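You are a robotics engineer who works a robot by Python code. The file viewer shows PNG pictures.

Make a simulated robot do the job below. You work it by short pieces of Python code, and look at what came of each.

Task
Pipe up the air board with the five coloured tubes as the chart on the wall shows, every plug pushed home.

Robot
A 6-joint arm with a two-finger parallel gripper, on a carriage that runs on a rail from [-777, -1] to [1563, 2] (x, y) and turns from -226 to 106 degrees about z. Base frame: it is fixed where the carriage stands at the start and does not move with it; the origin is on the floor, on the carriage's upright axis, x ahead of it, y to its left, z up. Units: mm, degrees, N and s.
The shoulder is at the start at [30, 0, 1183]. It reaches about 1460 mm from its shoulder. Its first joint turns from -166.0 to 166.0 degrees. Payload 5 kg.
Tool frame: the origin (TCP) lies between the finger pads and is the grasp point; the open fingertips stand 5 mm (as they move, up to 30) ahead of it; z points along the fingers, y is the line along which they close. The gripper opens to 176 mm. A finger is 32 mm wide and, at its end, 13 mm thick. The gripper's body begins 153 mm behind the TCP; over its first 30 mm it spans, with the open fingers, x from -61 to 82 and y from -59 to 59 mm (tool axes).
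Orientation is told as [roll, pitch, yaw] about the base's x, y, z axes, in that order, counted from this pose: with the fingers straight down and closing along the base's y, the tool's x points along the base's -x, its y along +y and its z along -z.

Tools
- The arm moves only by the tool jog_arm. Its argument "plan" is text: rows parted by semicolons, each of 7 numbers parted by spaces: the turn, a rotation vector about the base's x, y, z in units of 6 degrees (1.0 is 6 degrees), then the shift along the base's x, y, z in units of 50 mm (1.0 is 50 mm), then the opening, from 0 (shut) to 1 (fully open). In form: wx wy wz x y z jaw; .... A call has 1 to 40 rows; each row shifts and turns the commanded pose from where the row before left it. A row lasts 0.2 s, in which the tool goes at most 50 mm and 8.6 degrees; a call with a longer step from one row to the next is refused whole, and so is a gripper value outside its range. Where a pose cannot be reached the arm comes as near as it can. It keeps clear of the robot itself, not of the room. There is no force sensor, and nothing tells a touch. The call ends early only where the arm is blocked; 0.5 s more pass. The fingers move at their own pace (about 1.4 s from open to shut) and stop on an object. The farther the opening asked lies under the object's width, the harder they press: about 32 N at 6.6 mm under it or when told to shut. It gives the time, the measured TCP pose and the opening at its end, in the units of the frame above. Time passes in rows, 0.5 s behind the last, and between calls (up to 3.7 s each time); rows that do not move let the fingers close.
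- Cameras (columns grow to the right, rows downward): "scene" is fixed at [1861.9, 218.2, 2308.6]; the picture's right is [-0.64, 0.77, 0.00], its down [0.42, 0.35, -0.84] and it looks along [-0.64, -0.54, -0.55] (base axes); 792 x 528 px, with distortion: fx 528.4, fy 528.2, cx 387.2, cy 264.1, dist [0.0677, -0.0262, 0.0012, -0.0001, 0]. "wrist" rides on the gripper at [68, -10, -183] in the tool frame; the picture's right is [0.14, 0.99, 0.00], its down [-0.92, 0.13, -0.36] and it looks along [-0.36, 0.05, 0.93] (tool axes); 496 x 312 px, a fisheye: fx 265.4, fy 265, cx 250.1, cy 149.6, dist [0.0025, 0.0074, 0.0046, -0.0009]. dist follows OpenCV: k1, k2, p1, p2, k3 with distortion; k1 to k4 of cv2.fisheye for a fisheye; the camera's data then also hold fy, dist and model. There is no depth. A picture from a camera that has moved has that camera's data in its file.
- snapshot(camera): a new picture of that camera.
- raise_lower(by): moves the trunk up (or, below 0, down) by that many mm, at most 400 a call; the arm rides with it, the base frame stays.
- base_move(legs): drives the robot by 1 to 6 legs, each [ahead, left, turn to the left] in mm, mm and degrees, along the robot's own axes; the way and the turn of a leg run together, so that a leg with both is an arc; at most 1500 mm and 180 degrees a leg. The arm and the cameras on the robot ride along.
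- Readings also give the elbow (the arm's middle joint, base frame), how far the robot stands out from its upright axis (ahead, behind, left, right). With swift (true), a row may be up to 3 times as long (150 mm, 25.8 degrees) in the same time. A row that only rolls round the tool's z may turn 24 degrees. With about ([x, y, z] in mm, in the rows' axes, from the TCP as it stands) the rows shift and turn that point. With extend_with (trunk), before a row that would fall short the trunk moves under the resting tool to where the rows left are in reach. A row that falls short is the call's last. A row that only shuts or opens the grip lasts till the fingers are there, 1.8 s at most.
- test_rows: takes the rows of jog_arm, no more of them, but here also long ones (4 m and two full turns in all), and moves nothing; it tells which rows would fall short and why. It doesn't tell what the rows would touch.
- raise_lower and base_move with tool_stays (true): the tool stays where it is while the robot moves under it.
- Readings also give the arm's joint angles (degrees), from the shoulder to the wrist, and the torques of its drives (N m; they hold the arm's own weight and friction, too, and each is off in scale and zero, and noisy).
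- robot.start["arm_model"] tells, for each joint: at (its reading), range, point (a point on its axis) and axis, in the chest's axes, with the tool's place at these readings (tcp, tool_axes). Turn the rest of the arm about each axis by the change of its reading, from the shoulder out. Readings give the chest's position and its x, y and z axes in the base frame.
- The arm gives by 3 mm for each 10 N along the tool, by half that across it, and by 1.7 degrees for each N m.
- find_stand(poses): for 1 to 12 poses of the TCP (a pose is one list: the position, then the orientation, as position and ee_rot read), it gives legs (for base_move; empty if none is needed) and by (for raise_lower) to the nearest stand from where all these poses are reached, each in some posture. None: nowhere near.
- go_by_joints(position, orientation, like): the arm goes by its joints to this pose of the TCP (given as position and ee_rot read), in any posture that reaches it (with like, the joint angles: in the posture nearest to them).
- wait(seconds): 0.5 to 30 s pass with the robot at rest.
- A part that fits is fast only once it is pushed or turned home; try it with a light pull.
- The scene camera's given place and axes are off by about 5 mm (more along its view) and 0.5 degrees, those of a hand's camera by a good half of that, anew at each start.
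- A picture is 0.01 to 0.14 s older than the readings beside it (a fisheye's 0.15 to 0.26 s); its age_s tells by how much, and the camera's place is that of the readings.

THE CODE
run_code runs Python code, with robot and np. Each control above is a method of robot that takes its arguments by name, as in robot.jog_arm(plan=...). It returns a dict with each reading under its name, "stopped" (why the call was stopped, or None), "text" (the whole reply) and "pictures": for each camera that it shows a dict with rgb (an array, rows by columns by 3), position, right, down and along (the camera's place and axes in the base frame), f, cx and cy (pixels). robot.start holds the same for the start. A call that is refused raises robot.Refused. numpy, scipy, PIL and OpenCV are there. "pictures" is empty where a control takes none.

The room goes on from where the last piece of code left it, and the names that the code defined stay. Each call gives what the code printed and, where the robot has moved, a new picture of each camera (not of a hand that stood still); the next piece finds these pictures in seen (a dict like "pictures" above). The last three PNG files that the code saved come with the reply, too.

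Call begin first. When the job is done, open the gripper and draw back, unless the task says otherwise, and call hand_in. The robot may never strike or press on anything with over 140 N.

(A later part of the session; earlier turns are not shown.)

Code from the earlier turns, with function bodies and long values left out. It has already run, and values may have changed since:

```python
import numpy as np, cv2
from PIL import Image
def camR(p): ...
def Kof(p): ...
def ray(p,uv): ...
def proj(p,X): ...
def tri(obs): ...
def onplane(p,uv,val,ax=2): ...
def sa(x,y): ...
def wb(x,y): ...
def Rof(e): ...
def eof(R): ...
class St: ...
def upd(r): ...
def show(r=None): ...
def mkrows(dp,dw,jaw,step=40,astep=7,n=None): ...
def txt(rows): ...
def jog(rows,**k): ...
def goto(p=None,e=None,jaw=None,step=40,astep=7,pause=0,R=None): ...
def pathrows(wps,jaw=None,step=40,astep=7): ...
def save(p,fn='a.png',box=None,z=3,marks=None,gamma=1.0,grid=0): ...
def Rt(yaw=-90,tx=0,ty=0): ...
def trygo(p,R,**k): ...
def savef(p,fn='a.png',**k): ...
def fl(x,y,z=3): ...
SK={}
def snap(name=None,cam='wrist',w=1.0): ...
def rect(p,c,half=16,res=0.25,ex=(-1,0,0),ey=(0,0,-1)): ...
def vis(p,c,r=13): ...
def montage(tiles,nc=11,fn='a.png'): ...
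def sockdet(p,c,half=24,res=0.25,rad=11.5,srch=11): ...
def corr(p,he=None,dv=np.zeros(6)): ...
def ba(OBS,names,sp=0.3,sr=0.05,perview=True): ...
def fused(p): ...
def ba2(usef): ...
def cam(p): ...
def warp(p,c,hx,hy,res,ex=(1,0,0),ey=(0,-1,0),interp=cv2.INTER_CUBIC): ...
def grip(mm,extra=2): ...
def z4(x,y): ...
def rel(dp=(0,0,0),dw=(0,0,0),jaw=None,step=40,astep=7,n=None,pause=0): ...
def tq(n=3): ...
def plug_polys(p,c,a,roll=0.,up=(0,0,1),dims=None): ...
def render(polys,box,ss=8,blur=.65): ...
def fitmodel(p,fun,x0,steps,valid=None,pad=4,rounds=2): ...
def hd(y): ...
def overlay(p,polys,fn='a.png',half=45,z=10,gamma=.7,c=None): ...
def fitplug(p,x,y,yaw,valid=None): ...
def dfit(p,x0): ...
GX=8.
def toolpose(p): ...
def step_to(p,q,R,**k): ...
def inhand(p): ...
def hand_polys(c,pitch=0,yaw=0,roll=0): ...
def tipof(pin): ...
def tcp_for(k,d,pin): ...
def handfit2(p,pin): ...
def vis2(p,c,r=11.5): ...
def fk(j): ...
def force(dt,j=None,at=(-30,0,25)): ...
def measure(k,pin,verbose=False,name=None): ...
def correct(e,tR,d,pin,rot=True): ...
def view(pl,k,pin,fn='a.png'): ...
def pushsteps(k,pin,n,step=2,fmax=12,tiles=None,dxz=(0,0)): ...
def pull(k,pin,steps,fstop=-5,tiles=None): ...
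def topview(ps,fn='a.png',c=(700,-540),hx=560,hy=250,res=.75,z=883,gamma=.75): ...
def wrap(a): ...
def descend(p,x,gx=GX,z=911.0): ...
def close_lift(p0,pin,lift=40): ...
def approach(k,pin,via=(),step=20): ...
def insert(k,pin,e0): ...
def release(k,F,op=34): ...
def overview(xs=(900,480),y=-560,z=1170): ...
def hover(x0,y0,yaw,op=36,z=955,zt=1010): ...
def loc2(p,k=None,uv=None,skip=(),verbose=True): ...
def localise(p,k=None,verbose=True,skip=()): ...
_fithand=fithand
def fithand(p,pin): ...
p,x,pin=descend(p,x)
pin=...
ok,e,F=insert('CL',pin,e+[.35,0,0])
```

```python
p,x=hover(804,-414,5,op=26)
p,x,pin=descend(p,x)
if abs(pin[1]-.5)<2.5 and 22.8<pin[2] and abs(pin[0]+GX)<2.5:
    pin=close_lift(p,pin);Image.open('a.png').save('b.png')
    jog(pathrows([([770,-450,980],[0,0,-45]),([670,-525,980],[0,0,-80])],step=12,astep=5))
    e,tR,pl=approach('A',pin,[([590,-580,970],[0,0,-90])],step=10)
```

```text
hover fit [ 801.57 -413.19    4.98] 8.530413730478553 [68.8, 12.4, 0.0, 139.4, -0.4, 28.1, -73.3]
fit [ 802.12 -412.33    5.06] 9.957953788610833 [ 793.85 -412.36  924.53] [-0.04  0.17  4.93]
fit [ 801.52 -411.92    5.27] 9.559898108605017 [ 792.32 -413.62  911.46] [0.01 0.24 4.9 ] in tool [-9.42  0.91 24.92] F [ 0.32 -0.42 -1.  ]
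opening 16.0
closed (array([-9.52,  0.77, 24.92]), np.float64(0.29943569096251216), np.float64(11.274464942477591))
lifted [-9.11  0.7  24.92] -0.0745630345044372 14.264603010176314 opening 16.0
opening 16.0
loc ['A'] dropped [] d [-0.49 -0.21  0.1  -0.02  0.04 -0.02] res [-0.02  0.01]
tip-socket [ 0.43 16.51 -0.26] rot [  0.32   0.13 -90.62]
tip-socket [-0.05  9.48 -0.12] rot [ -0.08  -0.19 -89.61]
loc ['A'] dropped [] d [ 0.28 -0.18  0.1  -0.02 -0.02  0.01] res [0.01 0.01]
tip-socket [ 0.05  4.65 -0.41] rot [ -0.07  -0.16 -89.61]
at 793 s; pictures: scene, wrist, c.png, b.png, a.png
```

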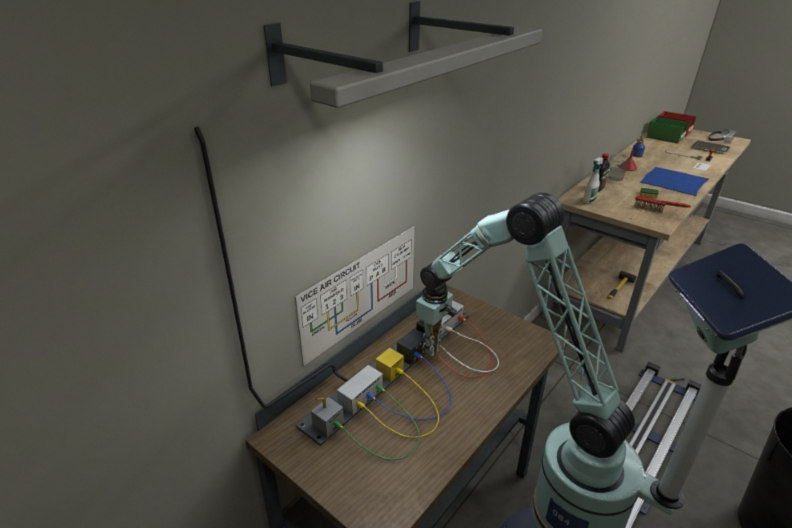

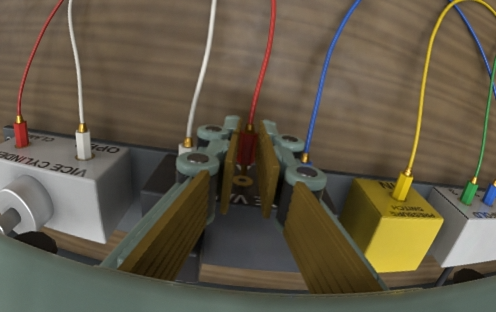

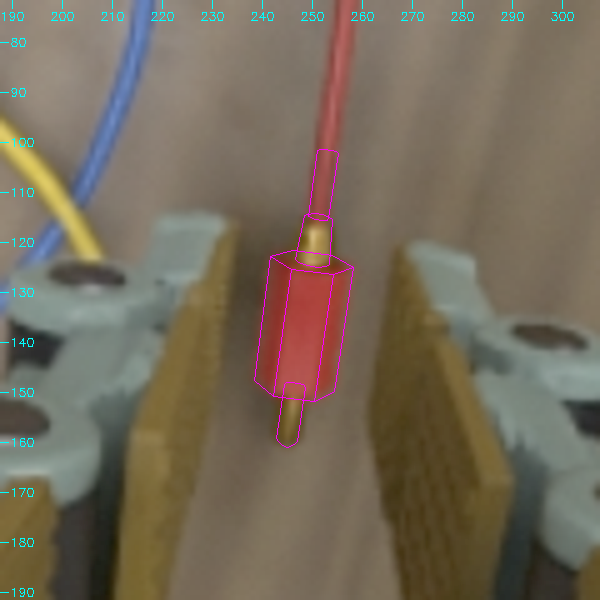

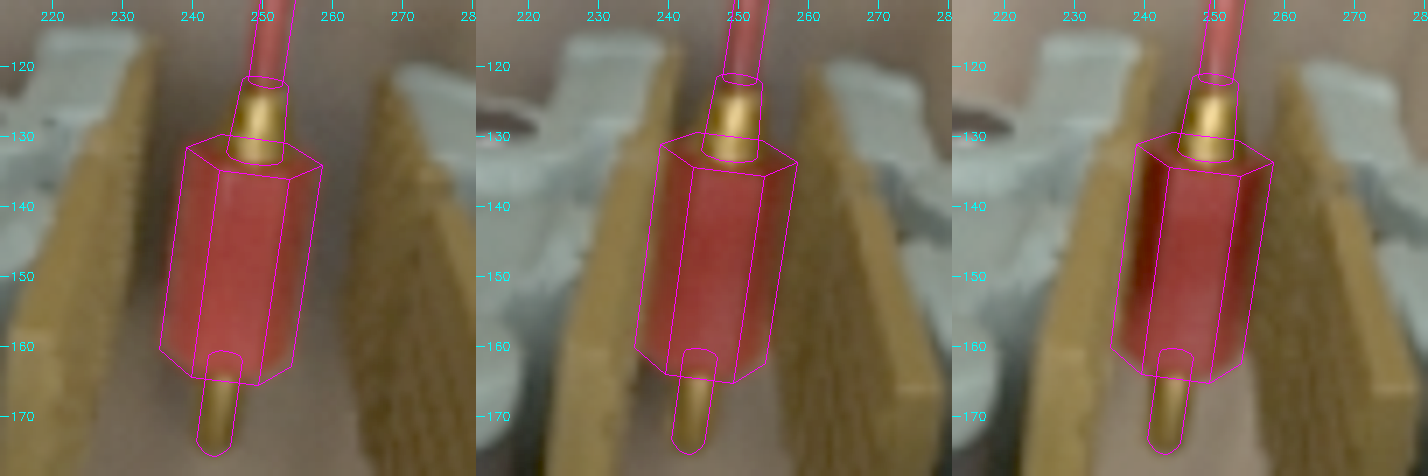

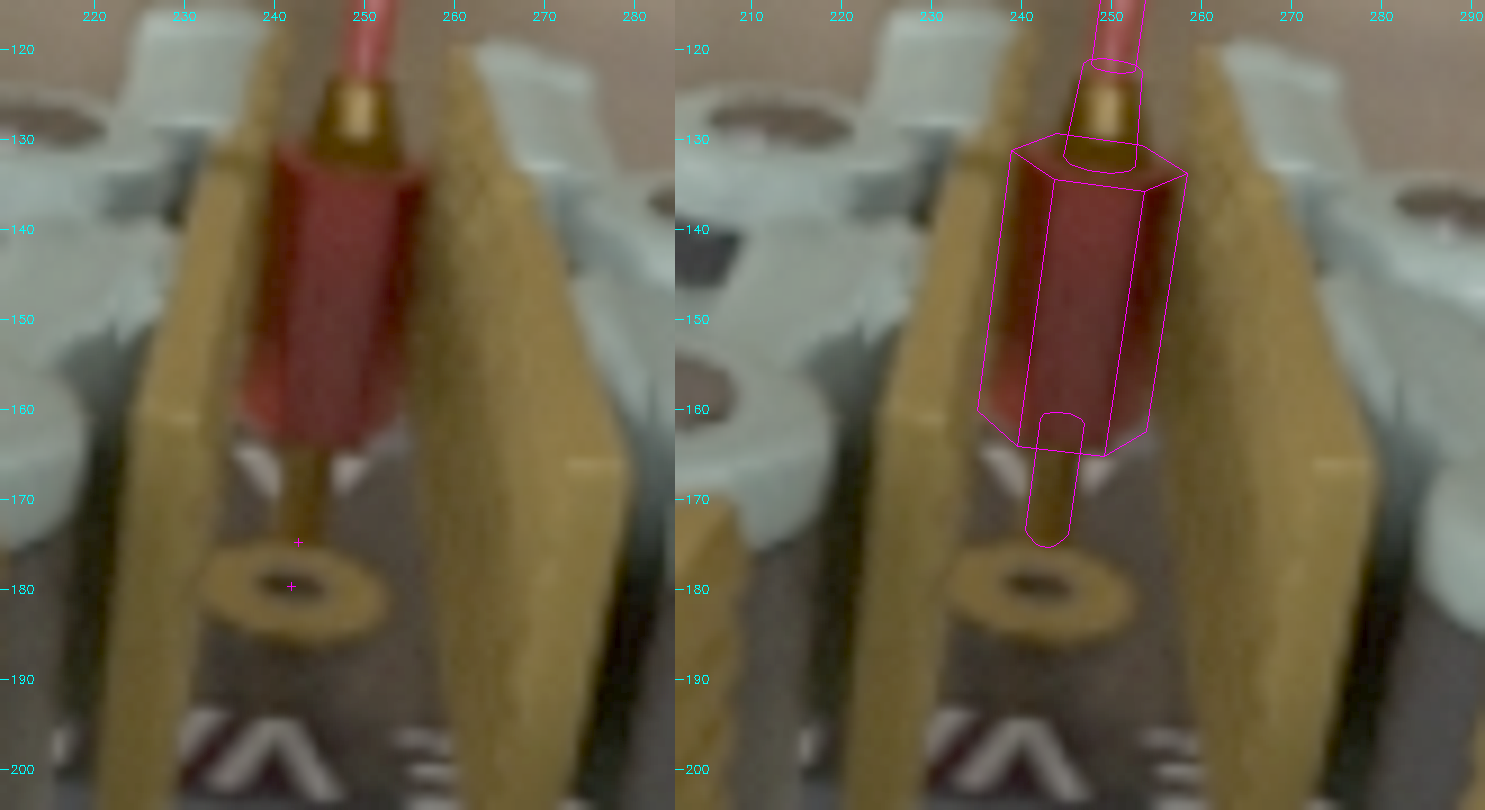

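```python
ok,e,F=insert('A',pin,e);print(ok)
if ok and F[1]<-4 and e[1]<-11.8:
    release('A',F,op=29)
```

```text
cmd 2 tip [0.97 3.   0.98] F [ 0.27 -0.01  0.08] rot [ -0.07  -0.15 -89.6 ] open 16.0
cmd 4 tip [0.75 0.02 0.46] F [ 0.14 -0.02  0.03] rot [ -0.07  -0.1  -89.58] open 16.0
cmd 6 tip [ 0.12 -1.    1.32] F [ 0.21 -0.05 -0.55] rot [ -0.08  -0.11 -89.6 ] open 16.0
cmd 8 tip [ 0.53 -2.69  0.21] F [ 2.11  1.85 -0.08] rot [  0.07   0.04 -89.41] open 16.0
cmd 10 tip [ 0.34 -4.46  0.43] F [1.42 4.14 1.34] rot [  0.03   0.14 -89.49] open 16.0
cmd 12 tip [ 1.02 -6.56 -0.28] F [2.88 2.95 0.13] rot [  0.09   0.04 -89.45] open 16.0
cmd 14 tip [ 0.49 -7.7  -0.65] F [1.16 6.63 1.42] rot [ -0.     0.29 -89.5 ] open 16.0
cmd 16 tip [ 1.16 -9.36 -0.11] F [1.46 9.93 2.5 ] rot [  0.02   0.35 -89.53] open 16.0
cmd 18 tip [ 0.16 -9.28 -0.2 ] F [ 1.41 12.23  1.2 ] rot [  0.01   0.55 -89.5 ] open 16.0
cmd 20 tip [  1.12 -12.43  -0.37] F [ 1.93  9.59 -0.46] rot [  0.07   0.45 -89.51] open 16.0
cmd 22 tip [  0.54 -12.32  -0.04] F [ 2.01 13.1   1.81] rot [  0.07   0.54 -89.5 ] open 16.0
cmd 24 tip [  0.15 -13.25   0.1 ] F [ 1.92 17.23  6.14] rot [  0.08   0.87 -89.48] open 16.0
cmd 26 tip [  1.29 -14.1   -0.73] F [ 0.95 22.97  6.43] rot [  0.09   1.3  -89.59] open 16.0
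cmd 22.295470090417822 tip [  0.79 -13.74  -0.72] F [ 1.35 13.56  3.53]
cmd 18.590940180835645 tip [  0.85 -13.72  -0.61] F [ 2.12  1.96 -2.43]
cmd 17.090940180835645 tip [  1.42 -12.77  -0.95] F [ 2.34 -2.24 -3.08]
cmd 16.090940180835645 tip [  1.03 -14.03  -0.06] F [ 0.32 -4.57 -3.92]
True
F [-0.05  0.6  -4.44]
at 826 s; pictures: scene, wrist, a.png, b.png
```

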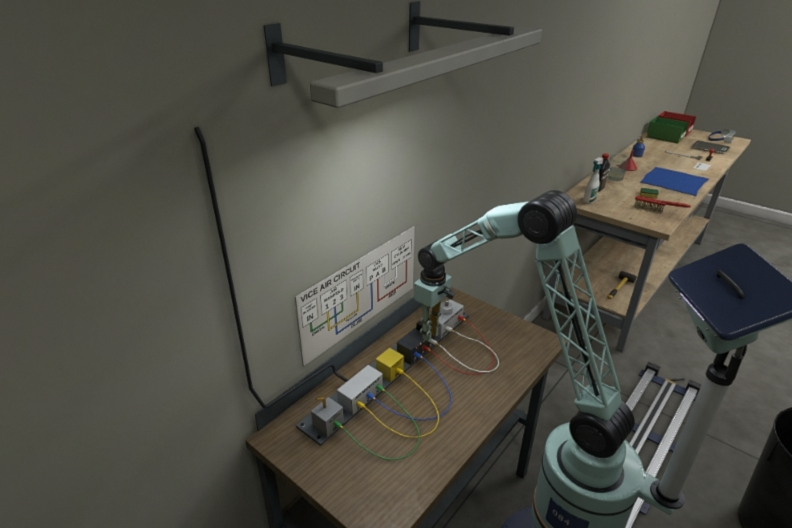

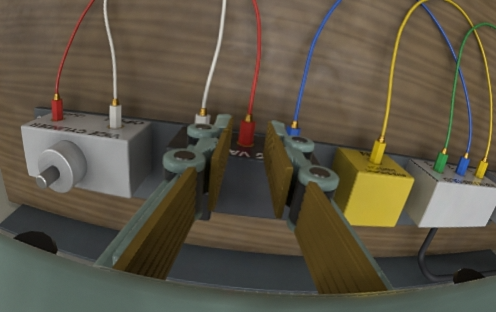

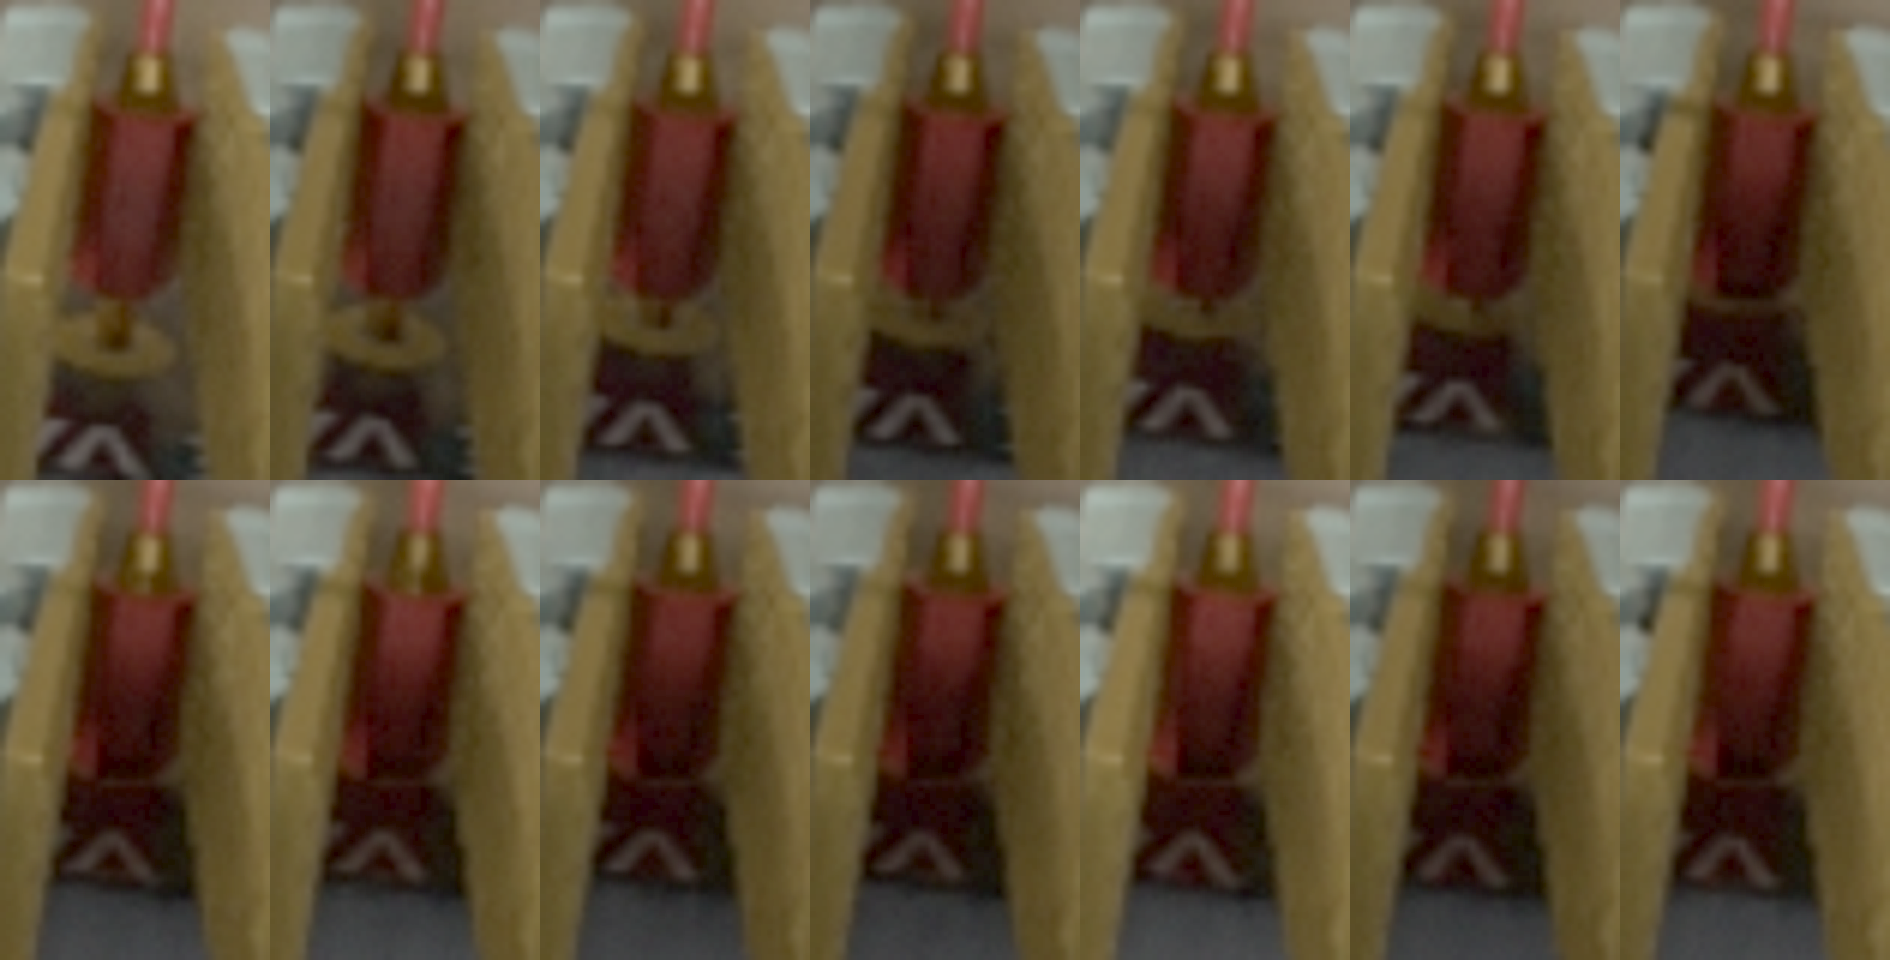

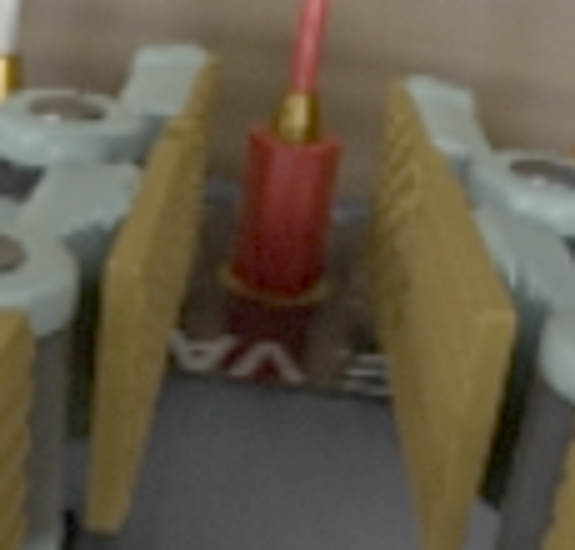

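```python
trygo([585,-630,1090],Rt(-90),jaw=1.0)
tiles={}
for x_,ks in [(390,['CL','OP']),(590,['B','A','P']),(750,['PS']),(910,['M3','M2','M1']),(1060,['CB'])]:
    trygo([x_,-728,1075],Rt(-90),step=30);p=cam(snap())
    for k in ks:
        t=warp(p,SK[k]+[0,15,0],24,32,.2)[0];t=(255*(t/255.)**.65).astype(np.uint8).copy()
        for yy in (0,26): Y=int((15+32-yy)/.2);cv2.line(t,(0,Y),(50,Y),(0,255,255),1);cv2.line(t,(190,Y),(240,Y),(0,255,255),1)
        cv2.putText(t,k,(4,18),0,.6,(255,255,255),2);tiles[k]=t
montage(list(tiles.values()),5)
```

```text
at 841 s; pictures: scene, wrist, a.png
```

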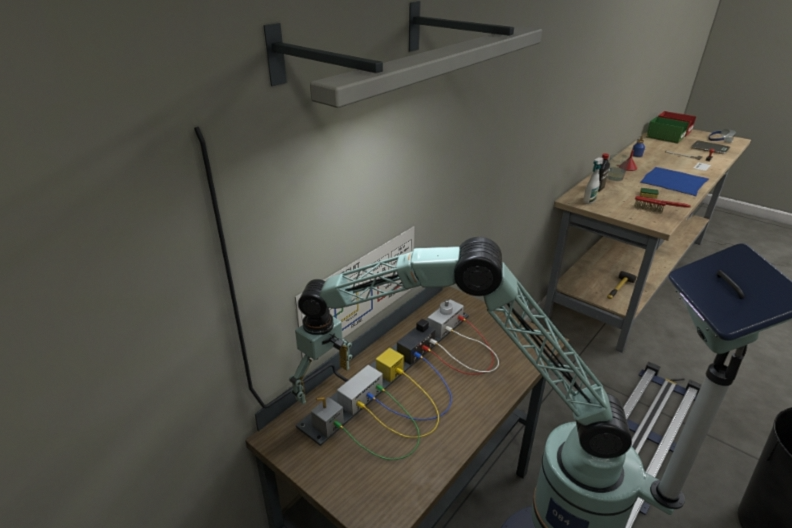

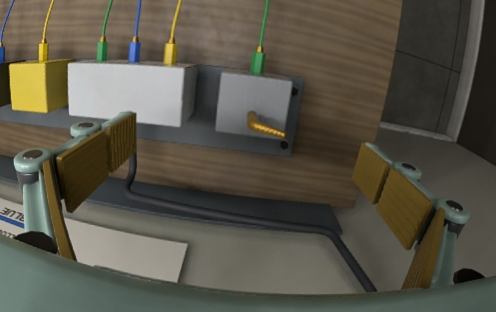

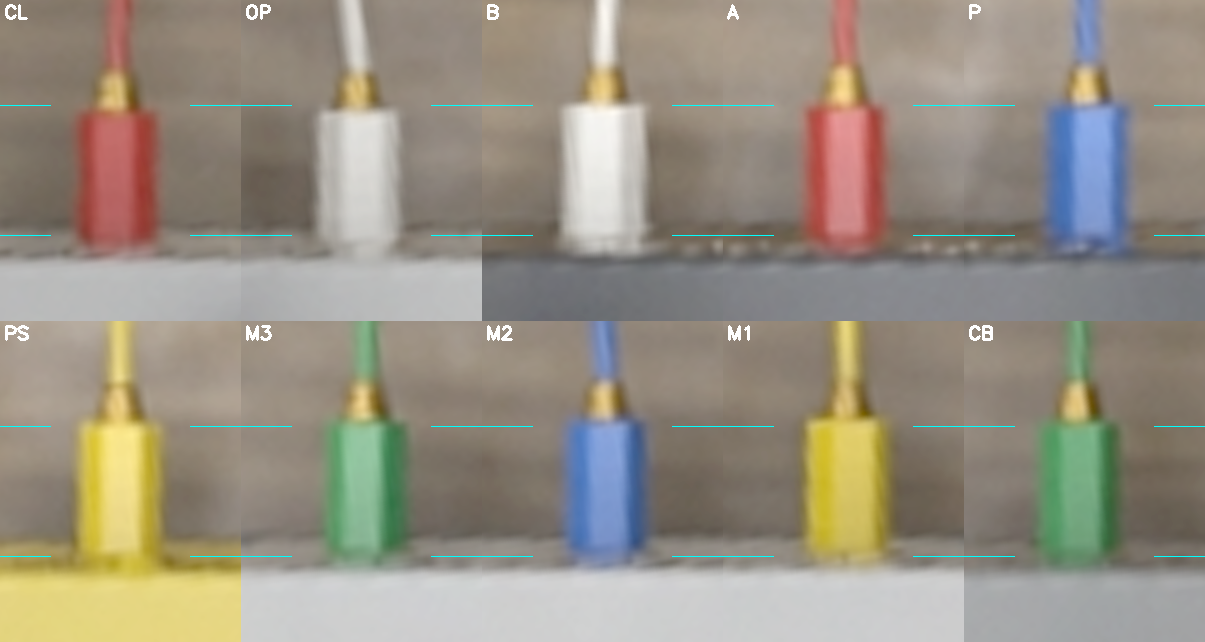

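```python
trygo([1000,-600,1200],Rt(-90));trygo([700,-560,1260],Rt(-90));p=cam(snap());savef(p,'b.png')
trygo([1050,-330,1350],Rt(-60));upd(robot.wait(seconds=3));show()
ps_=snap(cam='scene',w=0);save(ps_,'a.png',box=(280,220,540,480),z=4,gamma=.8);
```

```text
t 851.5 p [1046.9, -328.1, 1350.6] e [-0.4, -0.1, -60.3] open 175.9 j [38.1, 1.4, 0.0, 96.3, -0.4, 82.3, 22.2] stop None
at 852 s; pictures: scene, wrist, b.png, a.png
```

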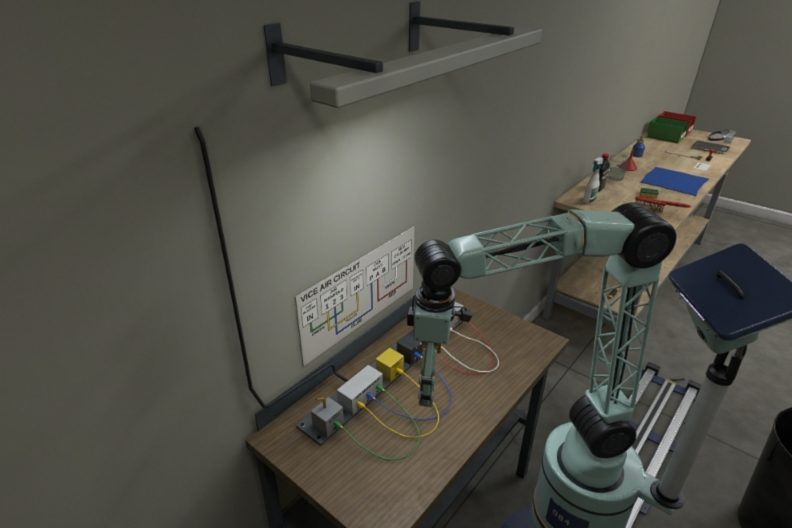

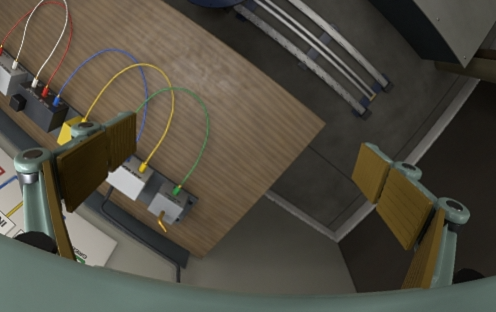

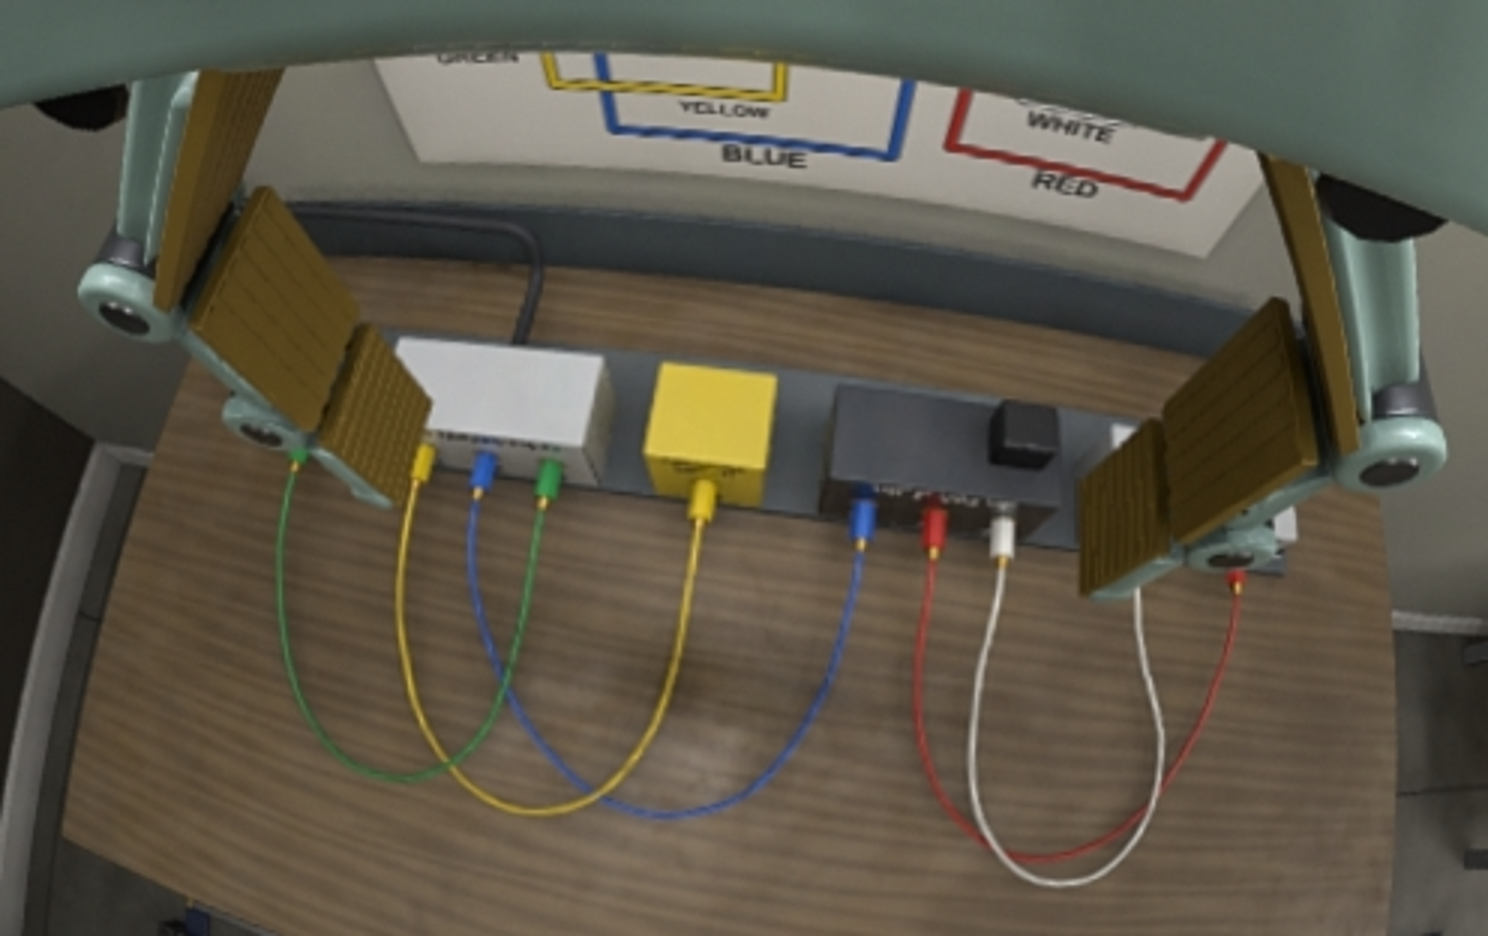

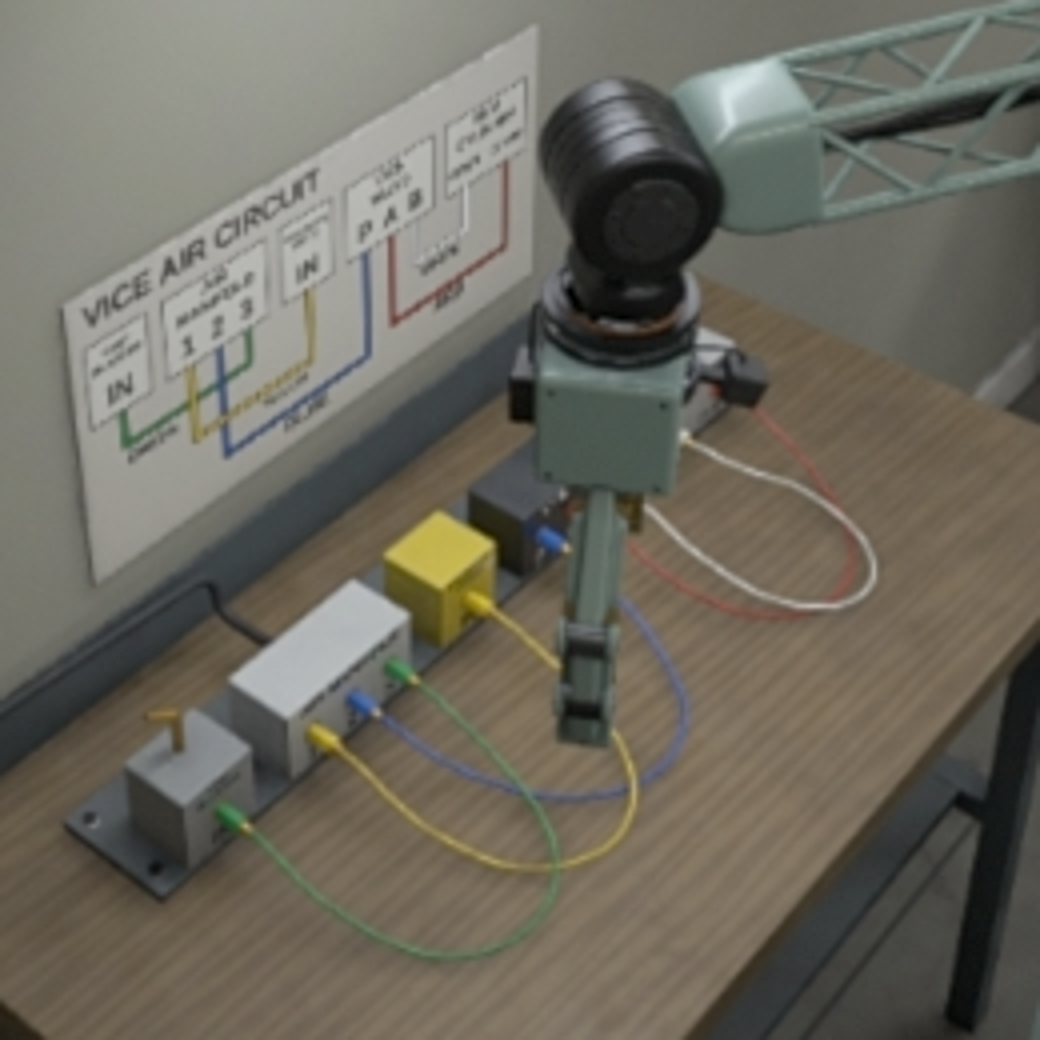

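Request:
hand_in()

```text
Handed in.
```

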